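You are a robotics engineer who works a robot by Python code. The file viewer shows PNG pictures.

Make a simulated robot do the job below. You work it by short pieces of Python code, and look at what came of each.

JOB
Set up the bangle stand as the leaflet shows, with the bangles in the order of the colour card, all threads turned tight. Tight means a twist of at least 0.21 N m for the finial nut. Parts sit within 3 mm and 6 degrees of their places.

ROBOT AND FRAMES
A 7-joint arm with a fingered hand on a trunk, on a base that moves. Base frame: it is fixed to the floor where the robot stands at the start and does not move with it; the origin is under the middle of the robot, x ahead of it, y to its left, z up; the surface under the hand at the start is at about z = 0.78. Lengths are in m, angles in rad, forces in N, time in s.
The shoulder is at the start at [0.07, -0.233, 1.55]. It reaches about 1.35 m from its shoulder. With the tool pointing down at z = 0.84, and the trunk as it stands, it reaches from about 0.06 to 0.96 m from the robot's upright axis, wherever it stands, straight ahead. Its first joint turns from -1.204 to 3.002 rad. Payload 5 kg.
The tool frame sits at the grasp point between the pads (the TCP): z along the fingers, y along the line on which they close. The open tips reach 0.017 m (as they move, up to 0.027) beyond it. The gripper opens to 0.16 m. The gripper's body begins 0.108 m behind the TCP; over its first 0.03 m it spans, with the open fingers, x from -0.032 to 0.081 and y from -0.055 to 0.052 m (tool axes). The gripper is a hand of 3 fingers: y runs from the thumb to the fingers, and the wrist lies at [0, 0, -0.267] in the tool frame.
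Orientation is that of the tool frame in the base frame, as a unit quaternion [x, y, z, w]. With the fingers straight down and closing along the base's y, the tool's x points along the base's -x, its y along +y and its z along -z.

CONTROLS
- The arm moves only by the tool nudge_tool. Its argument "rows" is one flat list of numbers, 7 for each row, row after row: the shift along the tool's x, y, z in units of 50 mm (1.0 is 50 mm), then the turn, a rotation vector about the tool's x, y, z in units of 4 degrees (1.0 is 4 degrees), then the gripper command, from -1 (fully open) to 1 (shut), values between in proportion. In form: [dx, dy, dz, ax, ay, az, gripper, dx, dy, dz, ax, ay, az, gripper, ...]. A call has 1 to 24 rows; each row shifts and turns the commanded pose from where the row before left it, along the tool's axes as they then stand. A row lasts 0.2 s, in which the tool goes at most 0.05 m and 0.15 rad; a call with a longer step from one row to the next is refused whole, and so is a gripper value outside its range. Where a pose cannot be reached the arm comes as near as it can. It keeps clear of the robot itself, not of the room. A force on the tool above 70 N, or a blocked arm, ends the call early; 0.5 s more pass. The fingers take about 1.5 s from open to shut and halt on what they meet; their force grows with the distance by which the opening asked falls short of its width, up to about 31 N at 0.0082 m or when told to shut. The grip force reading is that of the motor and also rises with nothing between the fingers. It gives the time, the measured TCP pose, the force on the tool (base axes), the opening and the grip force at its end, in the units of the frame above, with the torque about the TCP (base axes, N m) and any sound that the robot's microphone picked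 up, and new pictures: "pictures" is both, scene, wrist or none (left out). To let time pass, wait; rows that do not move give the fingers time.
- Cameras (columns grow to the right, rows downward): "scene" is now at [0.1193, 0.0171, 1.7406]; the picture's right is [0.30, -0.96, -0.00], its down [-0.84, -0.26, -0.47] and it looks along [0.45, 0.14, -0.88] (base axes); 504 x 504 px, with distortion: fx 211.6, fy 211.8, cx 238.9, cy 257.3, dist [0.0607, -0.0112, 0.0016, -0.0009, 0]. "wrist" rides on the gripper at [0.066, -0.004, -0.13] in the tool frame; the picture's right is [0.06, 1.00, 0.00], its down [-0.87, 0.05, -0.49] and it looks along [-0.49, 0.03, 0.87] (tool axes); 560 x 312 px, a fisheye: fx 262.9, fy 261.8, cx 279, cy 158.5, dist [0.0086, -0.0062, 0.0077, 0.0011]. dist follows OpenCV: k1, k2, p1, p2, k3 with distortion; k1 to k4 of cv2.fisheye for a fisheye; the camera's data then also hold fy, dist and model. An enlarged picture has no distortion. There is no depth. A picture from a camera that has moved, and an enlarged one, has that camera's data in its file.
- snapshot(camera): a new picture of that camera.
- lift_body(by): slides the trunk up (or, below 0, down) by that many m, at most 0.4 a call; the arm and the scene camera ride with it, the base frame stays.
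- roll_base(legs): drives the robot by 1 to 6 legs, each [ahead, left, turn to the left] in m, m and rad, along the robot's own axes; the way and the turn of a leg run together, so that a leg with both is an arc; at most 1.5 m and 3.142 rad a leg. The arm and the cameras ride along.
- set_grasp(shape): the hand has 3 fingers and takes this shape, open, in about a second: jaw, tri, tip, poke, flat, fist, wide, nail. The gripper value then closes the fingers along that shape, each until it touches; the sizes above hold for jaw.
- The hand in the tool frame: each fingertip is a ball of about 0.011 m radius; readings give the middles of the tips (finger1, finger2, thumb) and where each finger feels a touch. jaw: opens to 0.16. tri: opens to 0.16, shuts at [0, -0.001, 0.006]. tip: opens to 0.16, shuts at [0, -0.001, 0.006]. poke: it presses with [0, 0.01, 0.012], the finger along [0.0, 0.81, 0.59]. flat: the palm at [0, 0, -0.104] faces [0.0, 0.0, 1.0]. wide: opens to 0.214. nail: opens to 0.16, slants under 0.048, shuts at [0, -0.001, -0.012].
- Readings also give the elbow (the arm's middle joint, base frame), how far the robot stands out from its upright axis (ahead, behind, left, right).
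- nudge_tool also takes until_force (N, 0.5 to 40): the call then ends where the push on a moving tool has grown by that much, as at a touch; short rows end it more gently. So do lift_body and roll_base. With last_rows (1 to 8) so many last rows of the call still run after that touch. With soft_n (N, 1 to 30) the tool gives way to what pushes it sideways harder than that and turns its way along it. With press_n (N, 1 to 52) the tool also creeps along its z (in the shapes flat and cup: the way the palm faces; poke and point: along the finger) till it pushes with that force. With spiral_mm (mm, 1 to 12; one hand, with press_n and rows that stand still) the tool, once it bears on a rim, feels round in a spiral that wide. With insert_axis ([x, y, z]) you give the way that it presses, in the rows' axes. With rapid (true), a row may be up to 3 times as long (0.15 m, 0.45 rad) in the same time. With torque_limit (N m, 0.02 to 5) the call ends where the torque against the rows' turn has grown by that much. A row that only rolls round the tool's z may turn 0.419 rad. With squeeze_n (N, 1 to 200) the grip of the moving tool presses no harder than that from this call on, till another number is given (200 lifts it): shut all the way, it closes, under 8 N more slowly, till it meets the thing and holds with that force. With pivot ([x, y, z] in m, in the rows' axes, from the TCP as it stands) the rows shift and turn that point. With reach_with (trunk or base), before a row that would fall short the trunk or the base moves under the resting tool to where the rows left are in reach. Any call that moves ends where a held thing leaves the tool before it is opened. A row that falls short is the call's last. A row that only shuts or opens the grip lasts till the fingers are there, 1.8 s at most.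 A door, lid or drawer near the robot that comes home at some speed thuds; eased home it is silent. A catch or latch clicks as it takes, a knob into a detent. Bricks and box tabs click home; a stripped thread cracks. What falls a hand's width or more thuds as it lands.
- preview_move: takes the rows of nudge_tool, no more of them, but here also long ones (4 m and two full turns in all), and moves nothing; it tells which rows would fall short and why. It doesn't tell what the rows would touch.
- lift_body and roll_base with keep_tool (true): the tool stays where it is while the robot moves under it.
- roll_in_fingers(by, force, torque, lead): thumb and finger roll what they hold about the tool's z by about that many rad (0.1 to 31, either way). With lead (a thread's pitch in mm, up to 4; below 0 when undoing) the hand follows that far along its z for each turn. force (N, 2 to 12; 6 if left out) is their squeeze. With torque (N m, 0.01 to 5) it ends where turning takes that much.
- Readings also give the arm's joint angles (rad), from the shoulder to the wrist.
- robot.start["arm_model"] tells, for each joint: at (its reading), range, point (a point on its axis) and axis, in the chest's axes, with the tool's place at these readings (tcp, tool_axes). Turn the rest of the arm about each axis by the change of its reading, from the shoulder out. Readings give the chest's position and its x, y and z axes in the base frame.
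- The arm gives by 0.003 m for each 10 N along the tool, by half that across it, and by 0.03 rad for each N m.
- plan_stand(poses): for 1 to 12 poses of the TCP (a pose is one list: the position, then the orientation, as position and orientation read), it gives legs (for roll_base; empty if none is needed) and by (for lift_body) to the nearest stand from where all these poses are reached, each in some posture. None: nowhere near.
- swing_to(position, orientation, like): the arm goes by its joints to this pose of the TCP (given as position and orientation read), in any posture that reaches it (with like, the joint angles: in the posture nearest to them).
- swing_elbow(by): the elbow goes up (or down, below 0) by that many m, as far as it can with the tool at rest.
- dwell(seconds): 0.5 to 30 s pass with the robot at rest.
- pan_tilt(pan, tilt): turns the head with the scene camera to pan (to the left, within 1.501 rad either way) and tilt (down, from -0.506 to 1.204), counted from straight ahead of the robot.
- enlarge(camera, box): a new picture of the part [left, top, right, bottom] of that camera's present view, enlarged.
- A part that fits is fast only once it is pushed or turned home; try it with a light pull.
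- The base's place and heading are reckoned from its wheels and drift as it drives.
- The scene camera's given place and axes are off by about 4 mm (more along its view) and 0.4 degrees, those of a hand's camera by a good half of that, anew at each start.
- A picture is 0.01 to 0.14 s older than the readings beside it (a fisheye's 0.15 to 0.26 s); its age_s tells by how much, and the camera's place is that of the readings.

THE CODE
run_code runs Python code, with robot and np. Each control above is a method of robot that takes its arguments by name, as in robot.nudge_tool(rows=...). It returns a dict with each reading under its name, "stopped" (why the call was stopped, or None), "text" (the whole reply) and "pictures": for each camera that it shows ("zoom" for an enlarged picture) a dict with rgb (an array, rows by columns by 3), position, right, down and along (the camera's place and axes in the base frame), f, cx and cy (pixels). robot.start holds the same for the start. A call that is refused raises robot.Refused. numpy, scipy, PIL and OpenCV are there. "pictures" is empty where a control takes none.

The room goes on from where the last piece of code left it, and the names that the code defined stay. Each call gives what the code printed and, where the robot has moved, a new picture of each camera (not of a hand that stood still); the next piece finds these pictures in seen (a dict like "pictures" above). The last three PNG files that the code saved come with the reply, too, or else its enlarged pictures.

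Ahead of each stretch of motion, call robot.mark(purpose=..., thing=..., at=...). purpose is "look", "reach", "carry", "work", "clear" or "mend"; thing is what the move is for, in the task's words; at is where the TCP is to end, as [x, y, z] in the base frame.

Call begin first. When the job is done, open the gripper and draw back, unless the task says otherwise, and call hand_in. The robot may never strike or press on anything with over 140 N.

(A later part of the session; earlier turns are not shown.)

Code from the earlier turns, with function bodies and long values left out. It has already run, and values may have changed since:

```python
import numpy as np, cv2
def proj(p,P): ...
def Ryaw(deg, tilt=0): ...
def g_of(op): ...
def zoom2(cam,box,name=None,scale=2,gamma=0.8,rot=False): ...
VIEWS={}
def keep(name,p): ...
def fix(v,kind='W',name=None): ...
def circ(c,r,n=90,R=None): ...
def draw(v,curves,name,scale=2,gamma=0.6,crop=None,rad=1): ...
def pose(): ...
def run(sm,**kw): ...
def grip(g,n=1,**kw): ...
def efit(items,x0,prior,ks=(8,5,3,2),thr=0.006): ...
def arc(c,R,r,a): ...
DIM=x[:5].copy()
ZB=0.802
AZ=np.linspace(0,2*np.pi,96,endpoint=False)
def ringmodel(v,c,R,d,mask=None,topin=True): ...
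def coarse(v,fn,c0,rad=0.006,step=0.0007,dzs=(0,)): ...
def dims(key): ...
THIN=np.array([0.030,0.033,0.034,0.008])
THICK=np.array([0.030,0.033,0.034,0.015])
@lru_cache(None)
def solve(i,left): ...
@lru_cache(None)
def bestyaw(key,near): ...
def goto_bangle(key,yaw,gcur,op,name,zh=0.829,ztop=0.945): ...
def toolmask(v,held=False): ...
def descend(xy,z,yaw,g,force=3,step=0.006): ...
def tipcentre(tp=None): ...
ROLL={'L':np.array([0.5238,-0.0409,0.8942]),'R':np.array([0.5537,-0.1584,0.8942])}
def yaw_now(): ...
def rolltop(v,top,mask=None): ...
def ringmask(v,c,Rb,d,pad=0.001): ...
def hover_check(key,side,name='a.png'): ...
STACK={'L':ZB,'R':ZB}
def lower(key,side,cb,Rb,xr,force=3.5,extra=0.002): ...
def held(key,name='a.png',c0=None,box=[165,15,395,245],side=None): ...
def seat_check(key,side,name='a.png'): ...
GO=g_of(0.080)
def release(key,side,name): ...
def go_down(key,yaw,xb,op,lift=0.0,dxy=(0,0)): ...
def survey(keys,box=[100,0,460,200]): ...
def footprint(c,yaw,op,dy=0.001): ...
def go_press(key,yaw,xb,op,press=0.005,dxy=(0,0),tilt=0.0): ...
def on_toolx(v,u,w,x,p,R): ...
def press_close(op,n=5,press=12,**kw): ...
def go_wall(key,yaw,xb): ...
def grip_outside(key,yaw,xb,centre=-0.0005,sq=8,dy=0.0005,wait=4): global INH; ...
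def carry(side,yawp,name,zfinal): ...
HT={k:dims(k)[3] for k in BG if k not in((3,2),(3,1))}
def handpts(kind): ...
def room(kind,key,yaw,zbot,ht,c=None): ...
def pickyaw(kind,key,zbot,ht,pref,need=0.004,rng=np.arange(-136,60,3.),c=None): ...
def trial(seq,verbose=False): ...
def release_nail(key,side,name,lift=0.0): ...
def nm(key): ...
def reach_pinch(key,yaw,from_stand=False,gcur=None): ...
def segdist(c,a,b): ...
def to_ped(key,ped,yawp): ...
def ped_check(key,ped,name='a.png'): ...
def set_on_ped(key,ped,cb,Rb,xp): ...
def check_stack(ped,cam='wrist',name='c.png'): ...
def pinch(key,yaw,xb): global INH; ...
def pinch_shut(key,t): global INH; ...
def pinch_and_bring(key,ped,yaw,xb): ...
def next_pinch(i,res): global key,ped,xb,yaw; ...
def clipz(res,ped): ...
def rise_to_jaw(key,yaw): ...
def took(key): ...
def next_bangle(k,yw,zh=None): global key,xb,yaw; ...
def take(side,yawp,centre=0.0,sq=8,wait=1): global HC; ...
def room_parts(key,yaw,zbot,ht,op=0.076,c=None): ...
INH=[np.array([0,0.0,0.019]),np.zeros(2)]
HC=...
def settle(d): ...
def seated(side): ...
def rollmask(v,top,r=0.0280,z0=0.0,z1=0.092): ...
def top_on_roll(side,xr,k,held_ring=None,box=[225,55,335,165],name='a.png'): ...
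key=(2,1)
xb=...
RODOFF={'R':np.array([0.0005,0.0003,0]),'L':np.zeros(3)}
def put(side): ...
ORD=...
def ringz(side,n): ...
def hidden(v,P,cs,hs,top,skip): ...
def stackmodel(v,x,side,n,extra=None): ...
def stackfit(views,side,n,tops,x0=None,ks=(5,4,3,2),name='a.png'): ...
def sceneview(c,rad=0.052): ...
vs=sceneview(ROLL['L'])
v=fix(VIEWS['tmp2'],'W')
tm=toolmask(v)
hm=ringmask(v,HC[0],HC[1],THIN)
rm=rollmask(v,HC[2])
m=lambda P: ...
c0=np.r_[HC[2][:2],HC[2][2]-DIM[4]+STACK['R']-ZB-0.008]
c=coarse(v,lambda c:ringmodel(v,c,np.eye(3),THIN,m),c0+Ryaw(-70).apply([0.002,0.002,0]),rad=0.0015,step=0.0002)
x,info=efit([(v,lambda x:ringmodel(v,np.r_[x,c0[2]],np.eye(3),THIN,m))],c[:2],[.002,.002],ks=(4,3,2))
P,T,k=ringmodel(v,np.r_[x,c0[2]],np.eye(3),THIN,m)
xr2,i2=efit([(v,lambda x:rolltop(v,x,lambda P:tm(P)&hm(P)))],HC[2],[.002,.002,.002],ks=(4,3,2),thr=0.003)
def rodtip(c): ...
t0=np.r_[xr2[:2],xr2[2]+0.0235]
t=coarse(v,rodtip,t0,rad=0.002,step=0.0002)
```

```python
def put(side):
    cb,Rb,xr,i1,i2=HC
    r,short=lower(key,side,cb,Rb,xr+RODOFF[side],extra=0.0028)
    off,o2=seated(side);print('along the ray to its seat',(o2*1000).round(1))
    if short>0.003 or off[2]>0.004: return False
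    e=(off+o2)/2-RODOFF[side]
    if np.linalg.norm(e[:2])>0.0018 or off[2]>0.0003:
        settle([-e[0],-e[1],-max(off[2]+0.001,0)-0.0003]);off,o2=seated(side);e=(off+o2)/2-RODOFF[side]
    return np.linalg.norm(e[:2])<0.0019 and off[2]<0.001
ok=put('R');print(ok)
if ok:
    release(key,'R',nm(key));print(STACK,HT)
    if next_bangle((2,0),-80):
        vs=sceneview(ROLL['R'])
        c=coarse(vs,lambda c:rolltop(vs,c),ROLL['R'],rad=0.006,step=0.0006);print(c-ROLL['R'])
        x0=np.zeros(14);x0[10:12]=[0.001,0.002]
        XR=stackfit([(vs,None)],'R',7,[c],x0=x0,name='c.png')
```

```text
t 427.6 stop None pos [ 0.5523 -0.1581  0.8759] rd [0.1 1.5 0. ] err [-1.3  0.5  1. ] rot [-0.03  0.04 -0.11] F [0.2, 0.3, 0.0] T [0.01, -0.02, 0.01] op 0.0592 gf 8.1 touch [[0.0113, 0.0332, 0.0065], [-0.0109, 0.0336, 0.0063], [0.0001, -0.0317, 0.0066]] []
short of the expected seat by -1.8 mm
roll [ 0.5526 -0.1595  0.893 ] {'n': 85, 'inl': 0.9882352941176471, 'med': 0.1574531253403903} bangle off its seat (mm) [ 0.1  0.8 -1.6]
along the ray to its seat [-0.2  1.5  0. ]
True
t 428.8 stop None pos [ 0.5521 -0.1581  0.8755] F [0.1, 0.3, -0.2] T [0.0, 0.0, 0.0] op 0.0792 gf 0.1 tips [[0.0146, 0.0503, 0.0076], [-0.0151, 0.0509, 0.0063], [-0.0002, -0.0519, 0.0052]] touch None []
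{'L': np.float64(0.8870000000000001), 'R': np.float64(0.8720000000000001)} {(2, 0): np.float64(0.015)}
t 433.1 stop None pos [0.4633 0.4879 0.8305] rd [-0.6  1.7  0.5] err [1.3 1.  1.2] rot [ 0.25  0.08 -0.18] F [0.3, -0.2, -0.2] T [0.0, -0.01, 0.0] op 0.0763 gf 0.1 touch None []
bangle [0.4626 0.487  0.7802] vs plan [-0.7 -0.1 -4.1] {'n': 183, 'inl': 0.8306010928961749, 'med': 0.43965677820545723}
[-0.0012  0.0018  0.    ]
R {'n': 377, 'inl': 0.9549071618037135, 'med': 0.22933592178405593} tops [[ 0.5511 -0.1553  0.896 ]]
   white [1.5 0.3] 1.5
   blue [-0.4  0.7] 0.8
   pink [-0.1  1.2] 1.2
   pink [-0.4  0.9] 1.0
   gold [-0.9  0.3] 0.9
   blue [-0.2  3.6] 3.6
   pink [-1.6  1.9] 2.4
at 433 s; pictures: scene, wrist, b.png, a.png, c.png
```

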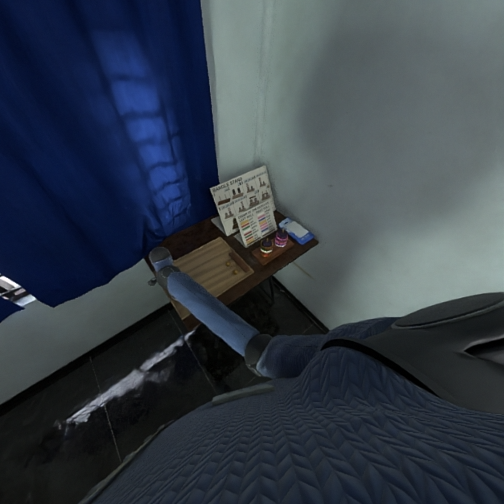

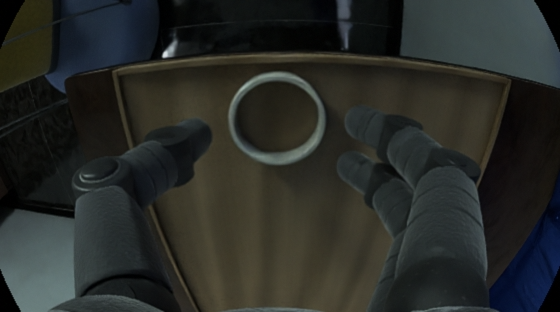

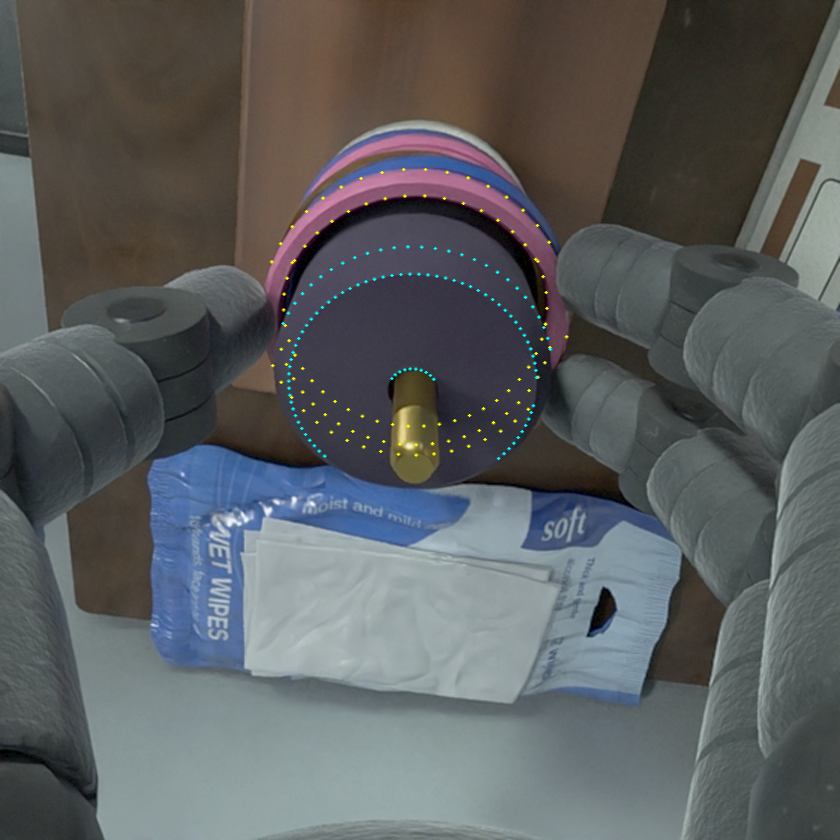

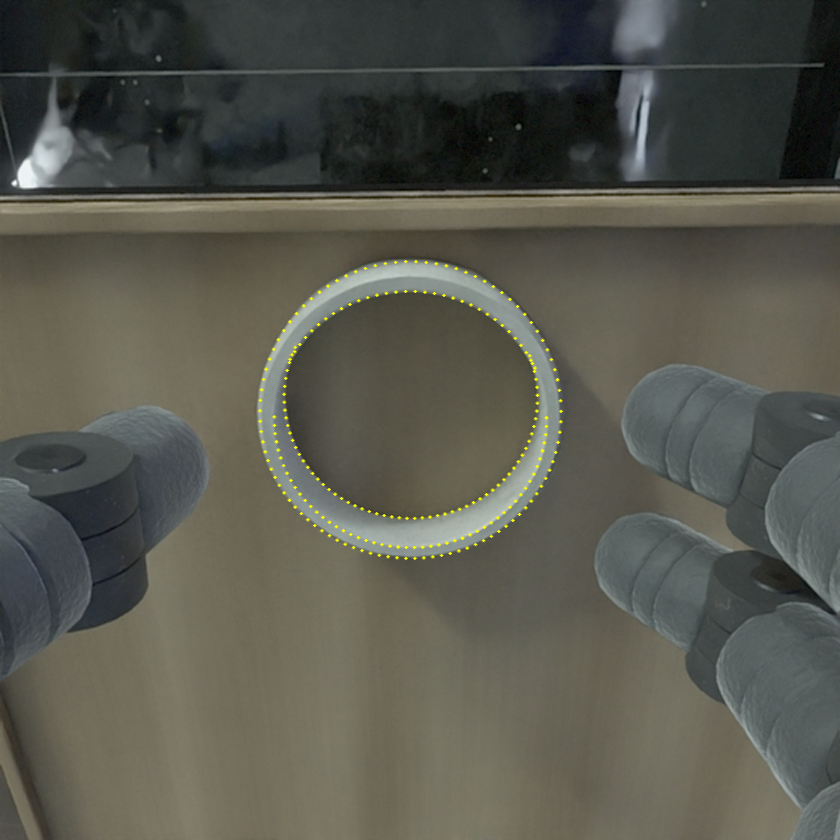

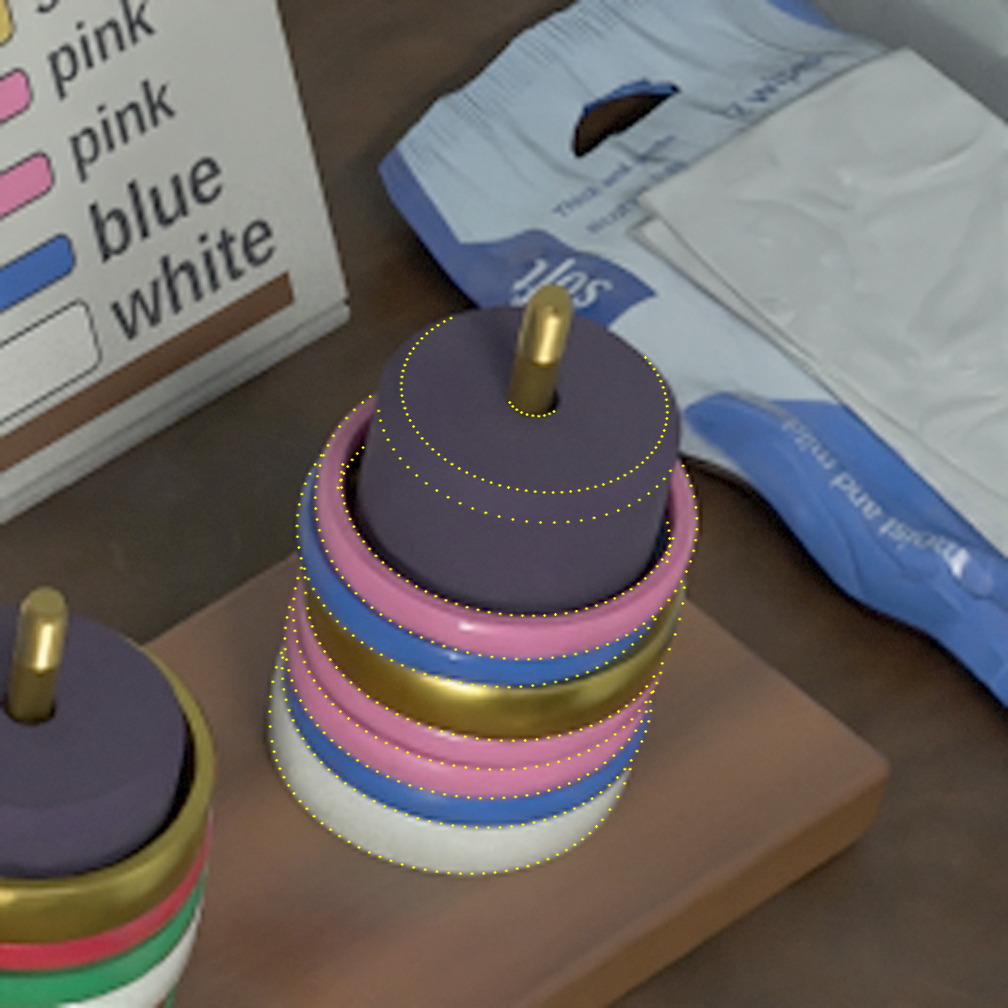

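```python
o=fix(VIEWS['tmp'],'W')['position'];xb=o+(xb-o)*(0.7830-o[2])/(xb[2]-o[2]);print(xb)
print(take('R',-42,centre=0.001,sq=9,wait=1))
```

```text
[0.4624 0.488  0.783 ]
t 434.8 stop None pos [0.4621 0.4898 0.8064] rd [ 0.9 -0.7  0.9] err [0.2 1.9 1.4] rot [ 0.29 -0.04 -0.1 ] F [0.0, 0.8, 0.0] T [0.0, 0.02, 0.03] op 0.0763 gf 0.0 touch None []
t 436.2 stop None pos [0.4622 0.4896 0.8064] F [-0.2, -0.6, 0.7] T [0.02, 0.02, 0.0] op 0.0585 gf 9.2 tips [[0.0149, 0.0389, 0.0066], [-0.0149, 0.0423, 0.007], [0.0, -0.0414, 0.0044]] touch [[0.0115, 0.0314, 0.0071], [-0.0139, 0.0335, 0.0064], [-0.0021, -0.0315, 0.0058]] []
held [0.4637 0.4857 0.7833] in tool [-4.2  0.8 23.1] tilt 0.9 [0.  1.1] {'n': 150, 'inl': 0.84, 'med': 0.3663850727905066}
tips over the top edge (mm) [1.5 1.1 3.7]
GRIP DOUBTFUL
False
at 436 s; pictures: scene, wrist, b.png
```

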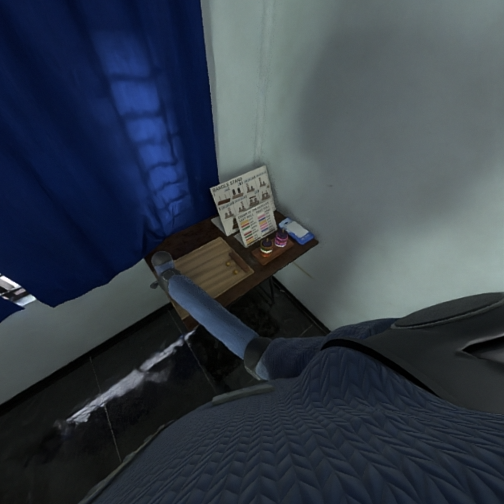

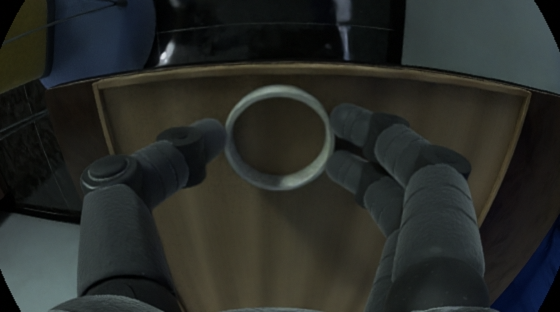

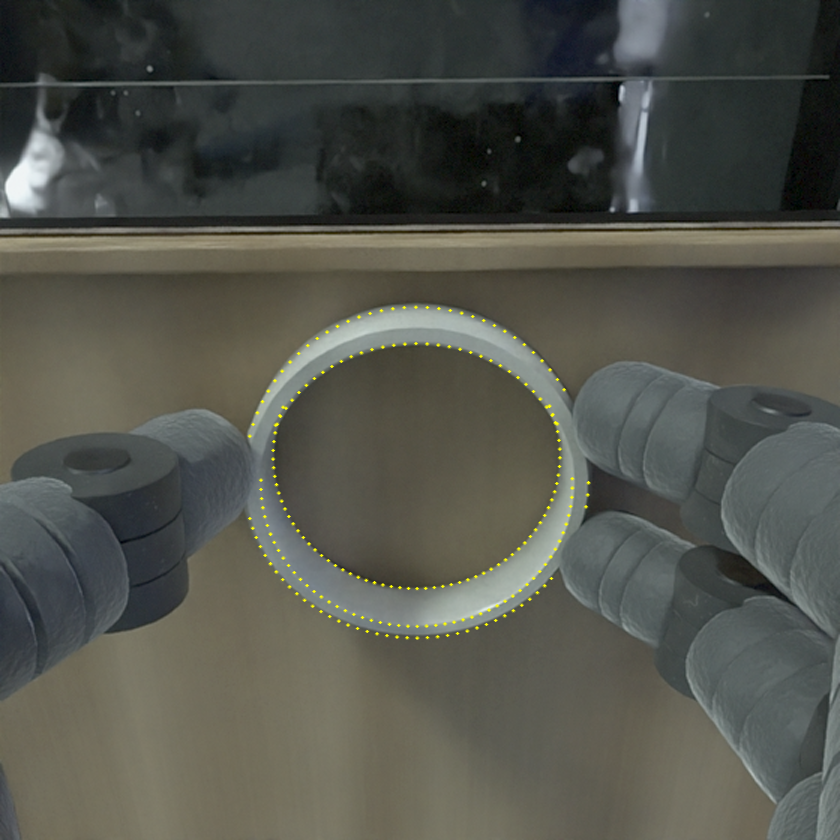

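```python
INH[0]=np.array([-0.0034,0.0007,0.0215])
r=carry('R',-42,nm(key),STACK['R'])
if r:
    took(key)
    if not r['stopped']: HC=hover_check(key,'R')
```

```text
t 441.2 stop None pos [ 0.5525 -0.1586  0.9255] rd [-0.3  0.5  0.1] err [ 1.7 -1.9  2.5] rot [-0.4  -0.12 -0.13] F [0.2, -0.2, -0.8] T [-0.03, -0.05, 0.0] op 0.0585 gf 8.8 touch [[0.0119, 0.0309, 0.0064], [-0.0142, 0.0325, 0.0068], [-0.0021, -0.0324, 0.007]] []
held [ 0.556  -0.1612  0.9022] in tool [-4.3  0.5 23.2] tilt 1.2 [-0.5  0.8] {'n': 166, 'inl': 0.8614457831325302, 'med': 0.17859014783902855}
roll [ 0.5502 -0.158   0.8976] vs [-3.5  0.4  3.4] {'n': 37, 'inl': 0.8108108108108109, 'med': 0.3792541055069563} offset [-5.8  3.2 -4.6]
at 441 s; pictures: scene, wrist, a.png
```

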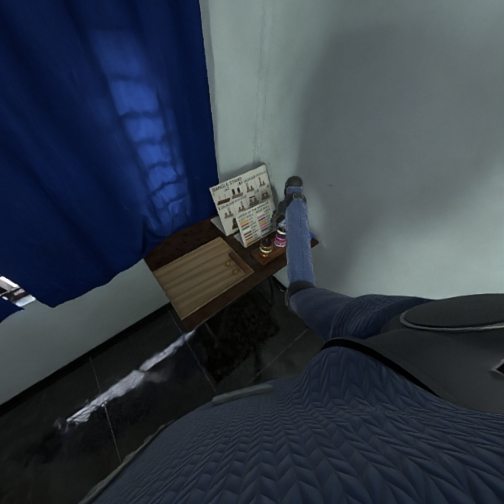

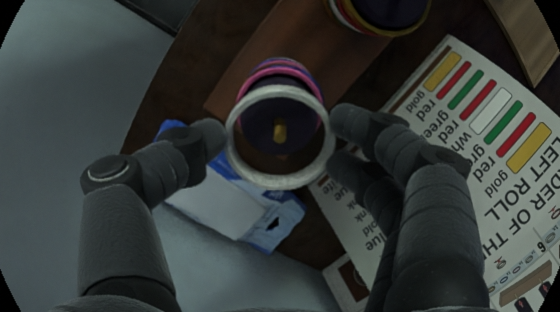

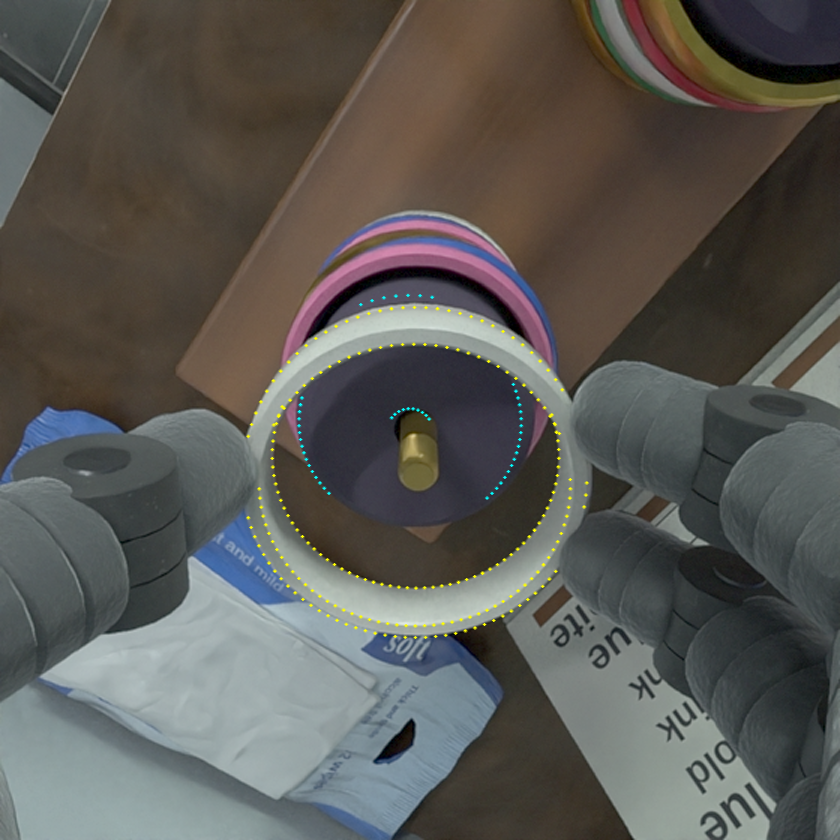

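```python
v=fix(keep('tmp2',zoom2('wrist',[230,70,330,170])),'W');tm=toolmask(v);hm=ringmask(v,HC[0],HC[1],THICK);m=lambda P:tm(P)&hm(P)
def rolltop2(v,top,mask=None):
    P,T,k=rolltop(v,top,mask);o=v['position']-top;az=np.arctan2(o[1],o[0])
    P2,T2=arc(top-[0,0,0.0012],np.eye(3),0.0244,az+np.pi+np.linspace(-0.5,0.5,14))
    P3,T3=arc(top-[0,0,DIM[3]],np.eye(3),DIM[0],az+np.r_[np.linspace(1.5,1.9,6),-np.linspace(1.5,1.9,6)])
    Q=np.vstack([P3]);kk=np.ones(len(Q),bool) if mask is None else mask(Q)
    return np.vstack([P,Q]),np.vstack([T,T3]),np.r_[k,kk]
c=coarse(v,lambda c:rolltop(v,c,m),np.r_[ROLL['R'][:2],0.893],rad=0.005,step=0.0004)
x,i2=efit([(v,lambda x:rolltop(v,x,m))],c,[.002,.002,.001],ks=(5,4,3,2),thr=0.002);print(x,i2)
t=coarse(v,rodtip,np.r_[x[:2],x[2]+0.0235],rad=0.003,step=0.0002);print(t,(t-x)*1000)
P,T,k=rolltop(v,x,m);draw(v,[P[k],rodtip(t)[0]],'a.png',scale=1.5,gamma=0.5)
```

```text
[ 0.5532 -0.159   0.8903] {'n': 39, 'inl': 0.8974358974358975, 'med': 0.28057694622383617}
[ 0.554  -0.1584  0.9138] [ 0.8  0.6 23.5]
at 441 s; pictures: a.png
```

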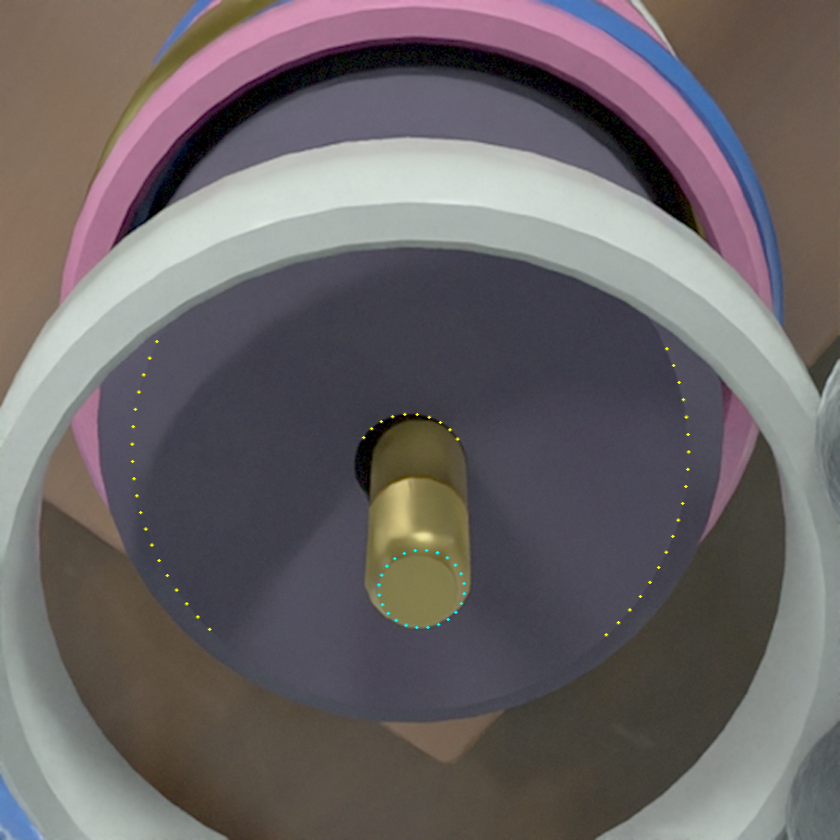

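```python
cb,Rb=HC[0],HC[1]
r,short=lower(key,'R',cb,Rb,x+[0.0007,0.0009,0],extra=0.002)
off,o2=seated('R');print(o2*1000)
```

```text
t 443.3 stop None pos [ 0.5498 -0.1541  0.8914] rd [0.9 0.9 0.8] err [-1.   1.5  1.9] rot [-0.21 -0.17  0.14] F [-0.5, -0.6, -0.5] T [0.01, 0.02, 0.03] op 0.0585 gf 9.0 touch [[0.0123, 0.0303, 0.0066], [-0.0137, 0.0331, 0.0073], [-0.0022, -0.0321, 0.0074]] []
short of the expected seat by -0.1 mm
roll [ 0.5517 -0.1579  0.8926] {'n': 77, 'inl': 0.987012987012987, 'med': 0.10710734949597422} bangle off its seat (mm) [ 1.4  1.3 -2.4]
[0.5791 1.9836 0.    ]
at 443 s; pictures: scene, wrist, b.png
```

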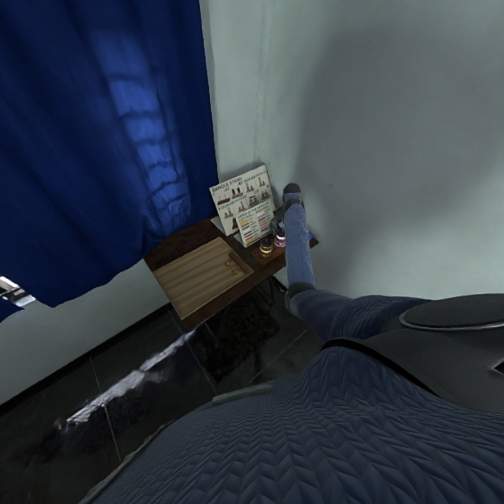

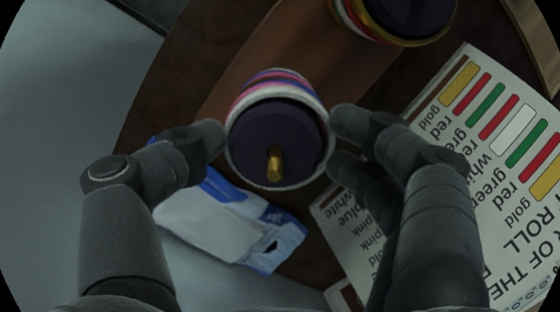

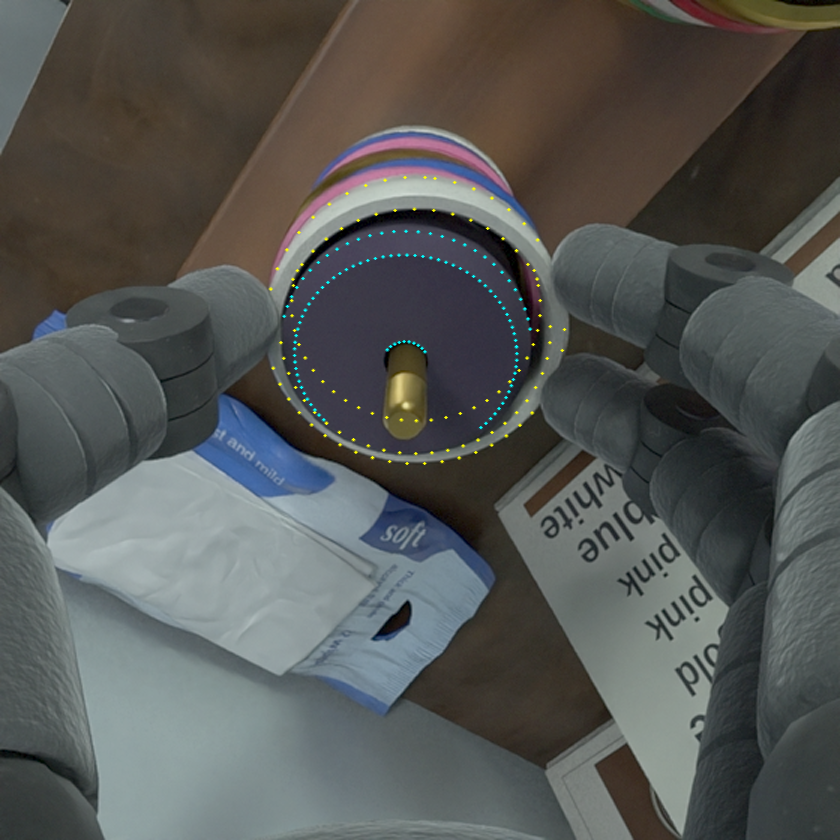

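```python
vw=fix(keep('stkR',zoom2('wrist',[218,72,338,192])),'W');vs=sceneview(ROLL['R'])
x0=XR[3:].copy()-np.tile([-0.0003,0.0008],7);x0=np.r_[x0,0.0008,0.0016]
tw=np.array([0.5517,-0.1579,0.8926]);ts=XR[:3]+[0.0004,0.0003,0]
XR2=stackfit([(vw,toolmask(vw)),(vs,lambda P:(P-ts)@np.array([-0.6,-0.8,0])<0.012)],'R',8,[tw,ts],x0=x0,ks=(4,3,2,2),name='a.png')
```

```text
R {'n': 456, 'inl': 0.8925438596491229, 'med': 0.28414960676950574} tops [[ 0.5517 -0.1579  0.8926]
 [ 0.5457 -0.1504  0.9033]]
   white [ 1.9 -0.3] 1.9
   blue [-0.2 -0.1] 0.2
   pink [0.3 0.5] 0.6
   pink [-0.3  0.3] 0.4
   gold [-0.8 -0.3] 0.8
   blue [-0.2  2.8] 2.8
   pink [-1.5  1.2] 2.0
   white [0.6 1.5] 1.6
at 443 s; pictures: a.png, b.png
```

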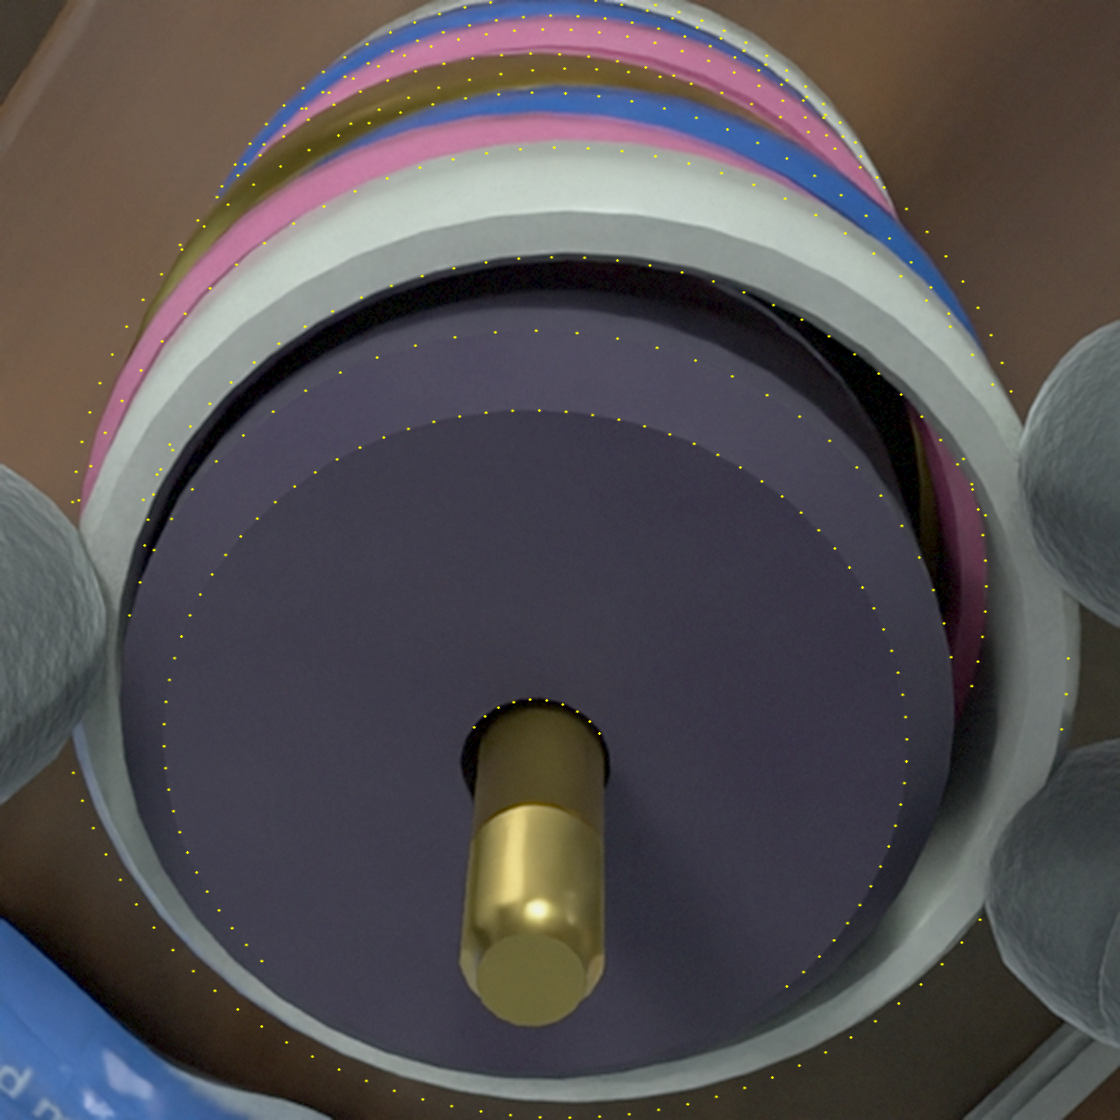

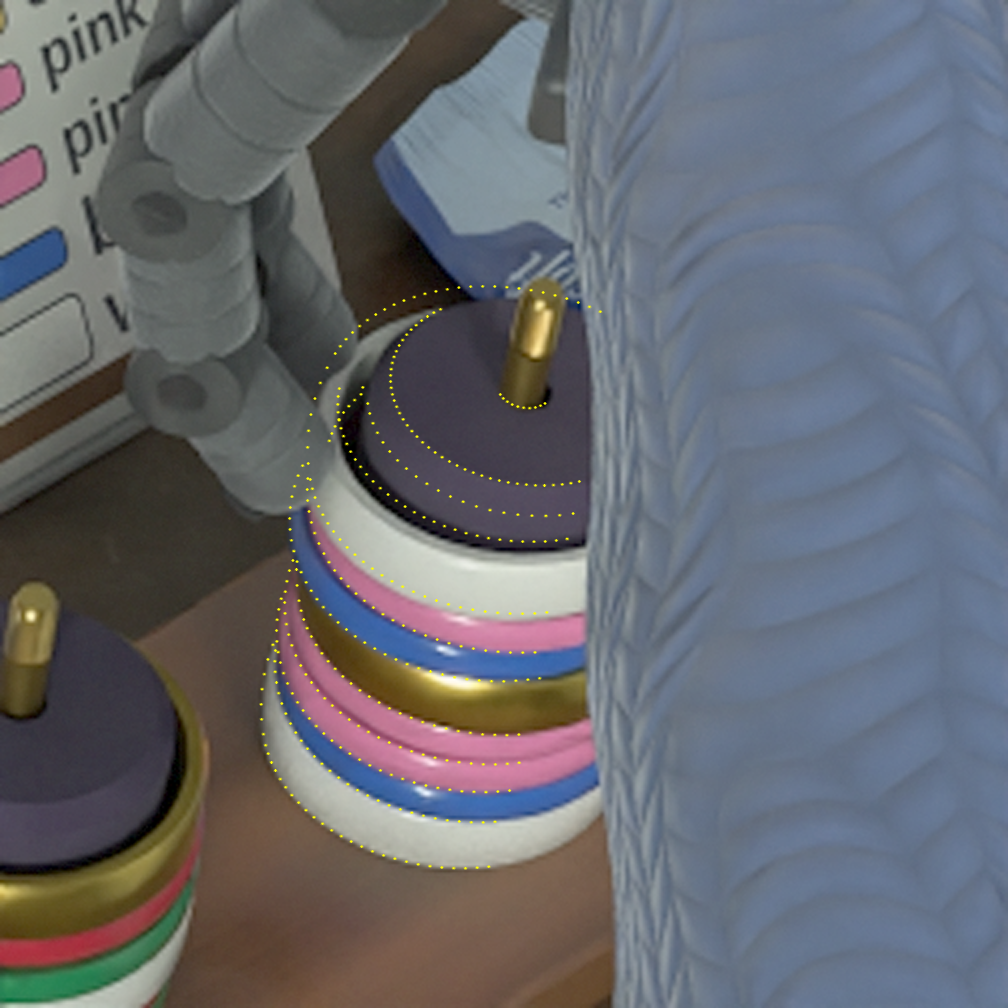

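```python
HK=[0.015,0.008]
def ringz(side,n):
    hs=[HK[0] if c in('gold','white') else HK[1] for c in ORD[side][:n]];return np.r_[0,np.cumsum(hs)][:-1],hs
def stackmodel(v,x,side,n,extra=None):
    top=x[:3];zs,hs=ringz(side,n);cs=[np.r_[top[:2]+x[3+2*i:5+2*i],top[2]-DIM[4]+zs[i]] for i in range(n)]
    PP=[];TT=[];ID=[]
    for i in range(n):
        P,T,m=ringmodel(v,cs[i],np.eye(3),np.r_[THIN[:3],hs[i]],None,False);N=len(AZ)
        if i<n-1: P,T,m=P[:N],T[:N],m[:N]
        PP.append(P);TT.append(T);ID+=[i]*len(P)
    P,T,m=rolltop(v,top);PP.append(P);TT.append(T);ID+=[-1]*len(P)
    return PP,TT,np.array(ID),cs,hs
import io,contextlib
msc=lambda P:(P-ts)@np.array([-0.6,-0.8,0])<0.006
for hk in ([0.015,0.008],[0.014,0.008],[0.0145,0.008],[0.014,0.0078],[0.015,0.0075],[0.0135,0.008]):
    HK=hk;b=io.StringIO()
    with contextlib.redirect_stdout(b): X=stackfit([(vw,toolmask(vw)),(vs,msc)],'R',8,[tw,ts],x0=XR2[6:],ks=(5,3,2,2),name=None)
    print(hk,b.getvalue().split('tops')[0],(X[6:].reshape(-1,2)*1000).round(1).tolist())
```

```text
[0.015, 0.008] R {'n': 416, 'inl': 0.8990384615384616, 'med': 0.2265135030296157}  [[1.8, -0.4], [-0.3, -0.1], [0.3, 0.5], [-0.6, 0.3], [-0.8, -0.3], [-0.2, 3.0], [-1.5, 1.2], [0.5, 1.5]]
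[0.014, 0.008] R {'n': 410, 'inl': 0.9073170731707317, 'med': 0.30242600774635486}  [[0.8, 0.2], [-0.1, -0.1], [0.4, 0.4], [-0.2, 0.2], [-0.6, -0.5], [0.1, 2.3], [-1.4, 0.8], [0.9, 1.9]]
[0.0145, 0.008] R {'n': 441, 'inl': 0.873015873015873, 'med': 0.2986205526894569}  [[1.7, -0.1], [-0.2, -0.1], [0.3, 0.4], [-0.3, 0.2], [-0.7, -0.4], [0.1, 2.4], [-1.7, 1.1], [0.6, 1.9]]
[0.014, 0.0078] R {'n': 414, 'inl': 0.8719806763285024, 'med': 0.2871512167283713}  [[0.8, 0.2], [-0.2, -0.2], [0.4, 0.3], [0.2, 0.1], [-0.6, -0.6], [-0.9, 2.4], [-1.6, 0.9], [1.1, 1.8]]
[0.015, 0.0075] R {'n': 387, 'inl': 0.8656330749354005, 'med': 0.27834758054409015}  [[1.5, 0.4], [-0.2, -0.1], [0.4, 1.0], [-0.2, 0.4], [-0.6, -0.6], [0.3, 2.6], [-1.4, 0.8], [1.2, 1.6]]
[0.0135, 0.008] R {'n': 399, 'inl': 0.8771929824561403, 'med': 0.3007289572689858}  [[0.9, 0.8], [-0.1, -0.2], [0.4, 0.6], [-0.1, 0.3], [-0.5, -0.6], [-0.9, 2.2], [-1.6, 1.0], [1.1, 1.7]]
at 443 s; pictures: none, as the robot has not moved
```

```python
HK=[0.014,0.008]
p0,r0=pose();axis=np.array([0.5517,-0.1579]);Rr=Ryaw(-42)
run([(p0+[0,-0.0003,-0.0012],r0,1)],until_force=3)
release(key,'R',nm(key))
p1,r1=pose();dxy=axis-p0[:2]-Rr.apply([0,0.0005,0])[:2]+[0,0.0003]
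robot.mark(purpose='mend',thing='blue bangle that slid off centre on the right roll',at=[float(axis[0]),float(axis[1]),float(p1[2]-0.0238)])
sm=[(p1+np.r_[dxy*0.7,-0.003],r1,GO)]+[(p1+np.r_[dxy,-dz],r1,GO) for dz in (0.008,0.0135,0.019,0.0238)]
r=run(sm,until_force=3)
v=fix(keep('tmp',zoom2('wrist',[150,40,410,300])),'W');tm=toolmask(v)
c=coarse(v,lambda c:rolltop(v,c,tm),np.r_[axis,0.8926],rad=0.004,step=0.0006,dzs=(-0.002,0,0.002))
x,inf2=efit([(v,lambda x:rolltop(v,x,tm))],c,[.002,.002,.002],ks=(4,3,2,2),thr=0.003)
p,R=pose();print('roll top in tool',(R.inv().apply(x-p)*1000).round(1),inf2,'tips below the roll top',(x[2]-p[2]+0.006)*1000,'axis at tip height, base',((x-p)[:2]*1000).round(1))
P,T,k=rolltop(v,x,tm);draw(v,[P[k]],'a.png',scale=1.5)
```

```text
t 444.3 stop None pos [ 0.5504 -0.1523  0.8906] rd [ 0.5 -0.1  0.2] err [0.5 2.1 0.4] rot [ 0.07 -0.08 -0.04] F [-0.6, -1.2, 0.3] T [0.02, -0.04, -0.01] op 0.0585 gf 9.7 touch [[0.0123, 0.0302, 0.0063], [-0.0138, 0.0327, 0.0068], [-0.0021, -0.0323, 0.0069]] []
t 445.5 stop None pos [ 0.5515 -0.1523  0.8892] F [-0.3, 0.4, -0.5] T [0.02, 0.01, -0.01] op 0.0796 gf 0.0 tips [[0.0147, 0.0502, 0.0061], [-0.0153, 0.0517, 0.0056], [0.0002, -0.0524, 0.0042]] touch None []
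t 447.0 stop None pos [ 0.5539 -0.1552  0.8648] rd [-0.6 -2.   1.4] err [ 0.9  0.9 -0.6] rot [-0.22  0.13 -0.06] F [-0.1, 0.0, -0.6] T [0.0, -0.02, 0.01] op 0.0796 gf 0.1 touch None []
roll top in tool [ -1.3  -1.5 -26.2] {'n': 88, 'inl': 0.9090909090909091, 'med': 0.16137459395664183} tips below the roll top 32.159239622863815 axis at tip height, base [ 0.4 -2. ]
at 447 s; pictures: scene, wrist, a.png
```

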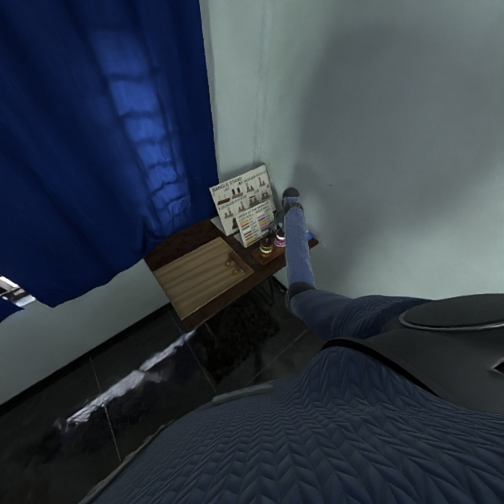

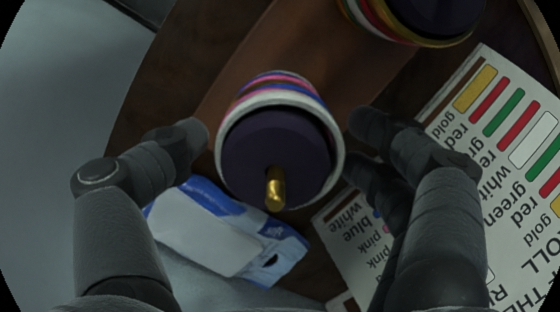

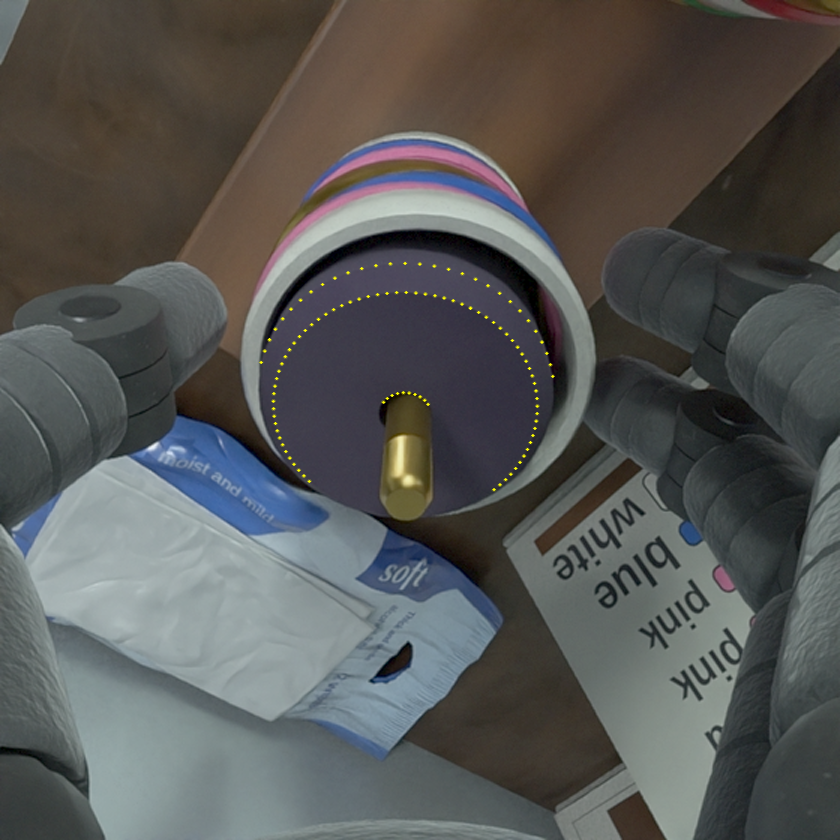

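```python
p1,r1=pose();d=r1.apply([-0.0012,-0.0016,0]);d[2]=0
g=g_of(0.058)
r=run([(p1+d*0.7,r1,g_of(0.070)),(p1+d,r1,g_of(0.066))],squeeze_n=3)
r=grip(g,squeeze_n=3)
def wstack(side,n,x0,name='a.png',box=[205,70,355,220]):
    vw=fix(keep('stk',zoom2('wrist',box)),'W');tm=toolmask(vw)
    c=coarse(vw,lambda c:rolltop(vw,c,tm),np.r_[ROLL[side][:2],0.8926],rad=0.005,step=0.0005,dzs=(-0.002,0,0.002))
    x,inf2=efit([(vw,lambda x:rolltop(vw,x,tm))],c,[.002,.002,.002],ks=(4,3,2,2),thr=0.003)
    p,R=pose();print('roll top in tool',(R.inv().apply(x-p)*1000).round(1),inf2)
    return vw,x
vw,tw=wstack('R',8,None);draw(vw,[rolltop(vw,tw)[0]],'a.png',scale=2)
```

```text
t 448.1 stop None pos [ 0.5514 -0.1579  0.8669] rd [ 1.7  0.3 -2. ] err [-2.3 -0.7  2.1] rot [-0.03 -0.06 -0.05] F [1.1, -0.1, 0.5] T [-0.04, 0.01, -0.01] op 0.065 gf 0.0 touch None []
t 449.0 stop None pos [ 0.5515 -0.1579  0.8669] F [-0.1, -0.6, 0.0] T [0.02, 0.0, -0.01] op 0.0609 gf 2.9 tips [[0.0146, 0.042, 0.0063], [-0.0151, 0.0417, 0.0061], [-0.0001, -0.042, 0.0059]] touch [[0.0119, 0.0334, 0.0057], [-0.0105, 0.0336, 0.006], [0.0006, -0.032, 0.005]] []
roll top in tool [ -0.2   0.5 -27.6] {'n': 84, 'inl': 0.9642857142857143, 'med': 0.2655726387271855}
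at 449 s; pictures: scene, wrist, a.png
```

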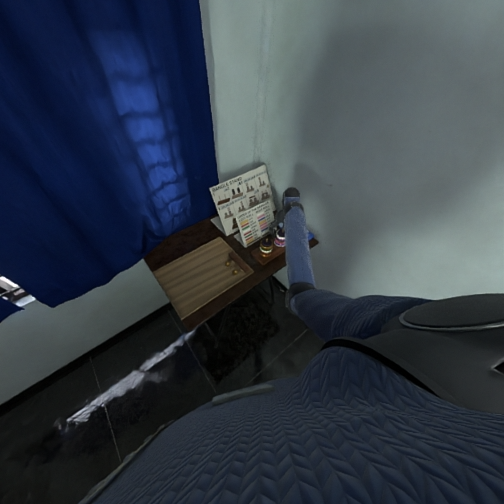

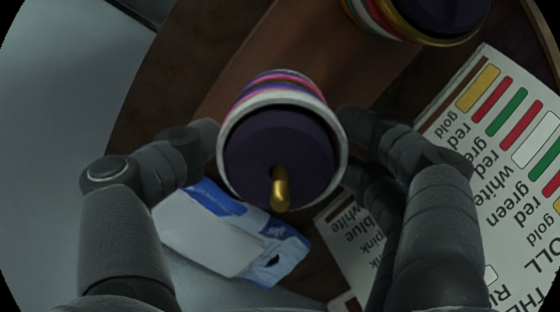

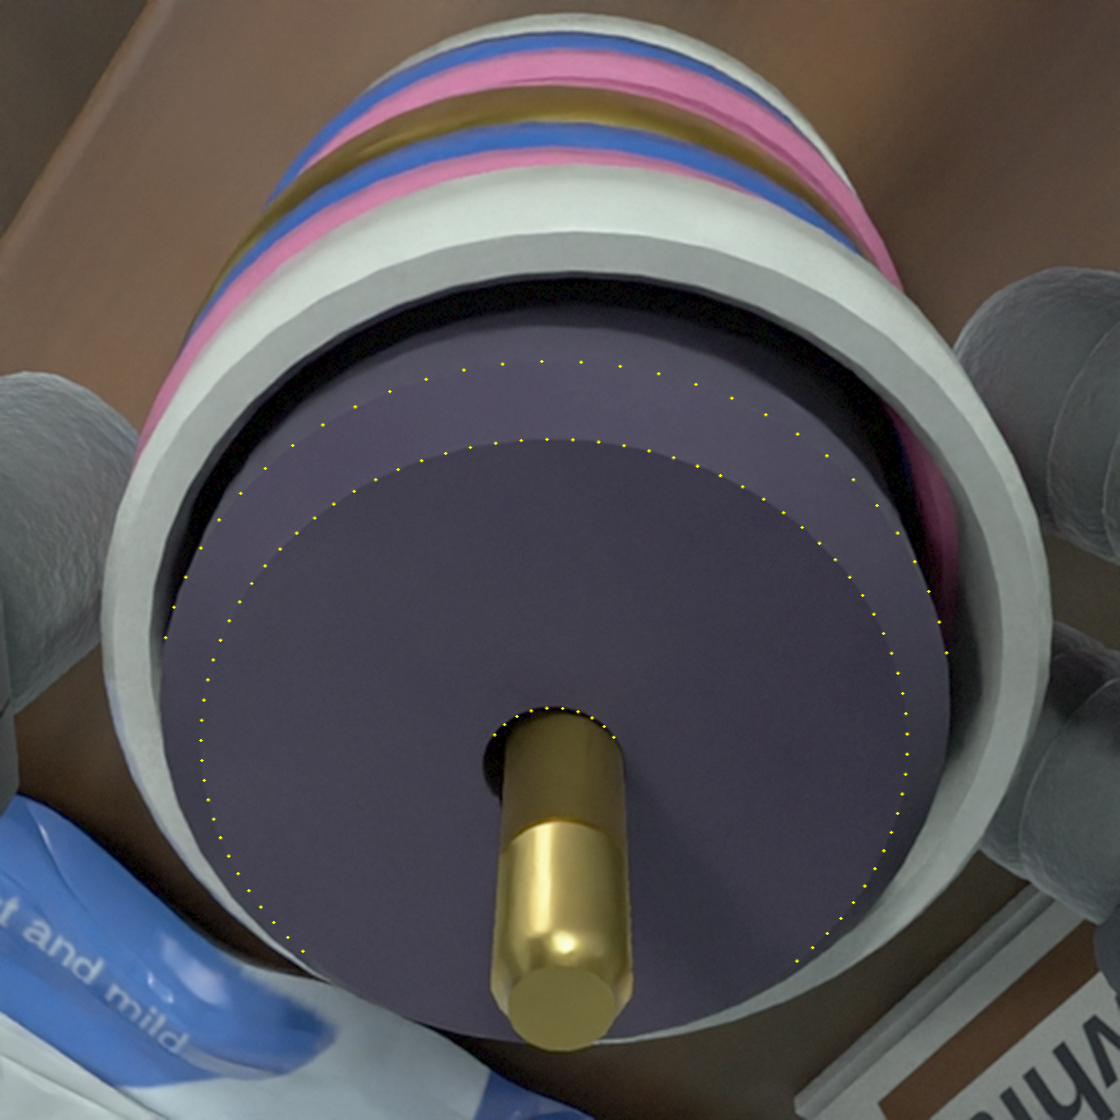

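```python
vs=sceneview(ROLL['R']);x0=XR2[6:].copy();x0[10:12]=[-0.0005,0.0005];x0[12:14]=[-0.0008,0.0003];x0[14:16]=[0.0005,0.0015]
XR3=stackfit([(vw,toolmask(vw)),(vs,msc)],'R',8,[tw,ts],x0=x0,ks=(6,4,3,2,2),name='a.png')
```

```text
R {'n': 486, 'inl': 0.934156378600823, 'med': 0.21088884908656702} tops [[ 0.5524 -0.1576  0.8946]
 [ 0.5559 -0.1588  0.8902]]
   white [0.8 0.6] 1.0
   blue [-0.1  0.2] 0.2
   pink [0.4 0.7] 0.8
   pink [-0.1  0.4] 0.4
   gold [-0.8 -0.5] 1.0
   blue [-0.4 -0.1] 0.4
   pink [-0.2 -0. ] 0.2
   white [0.3 1.5] 1.6
at 449 s; pictures: a.png, b.png
```

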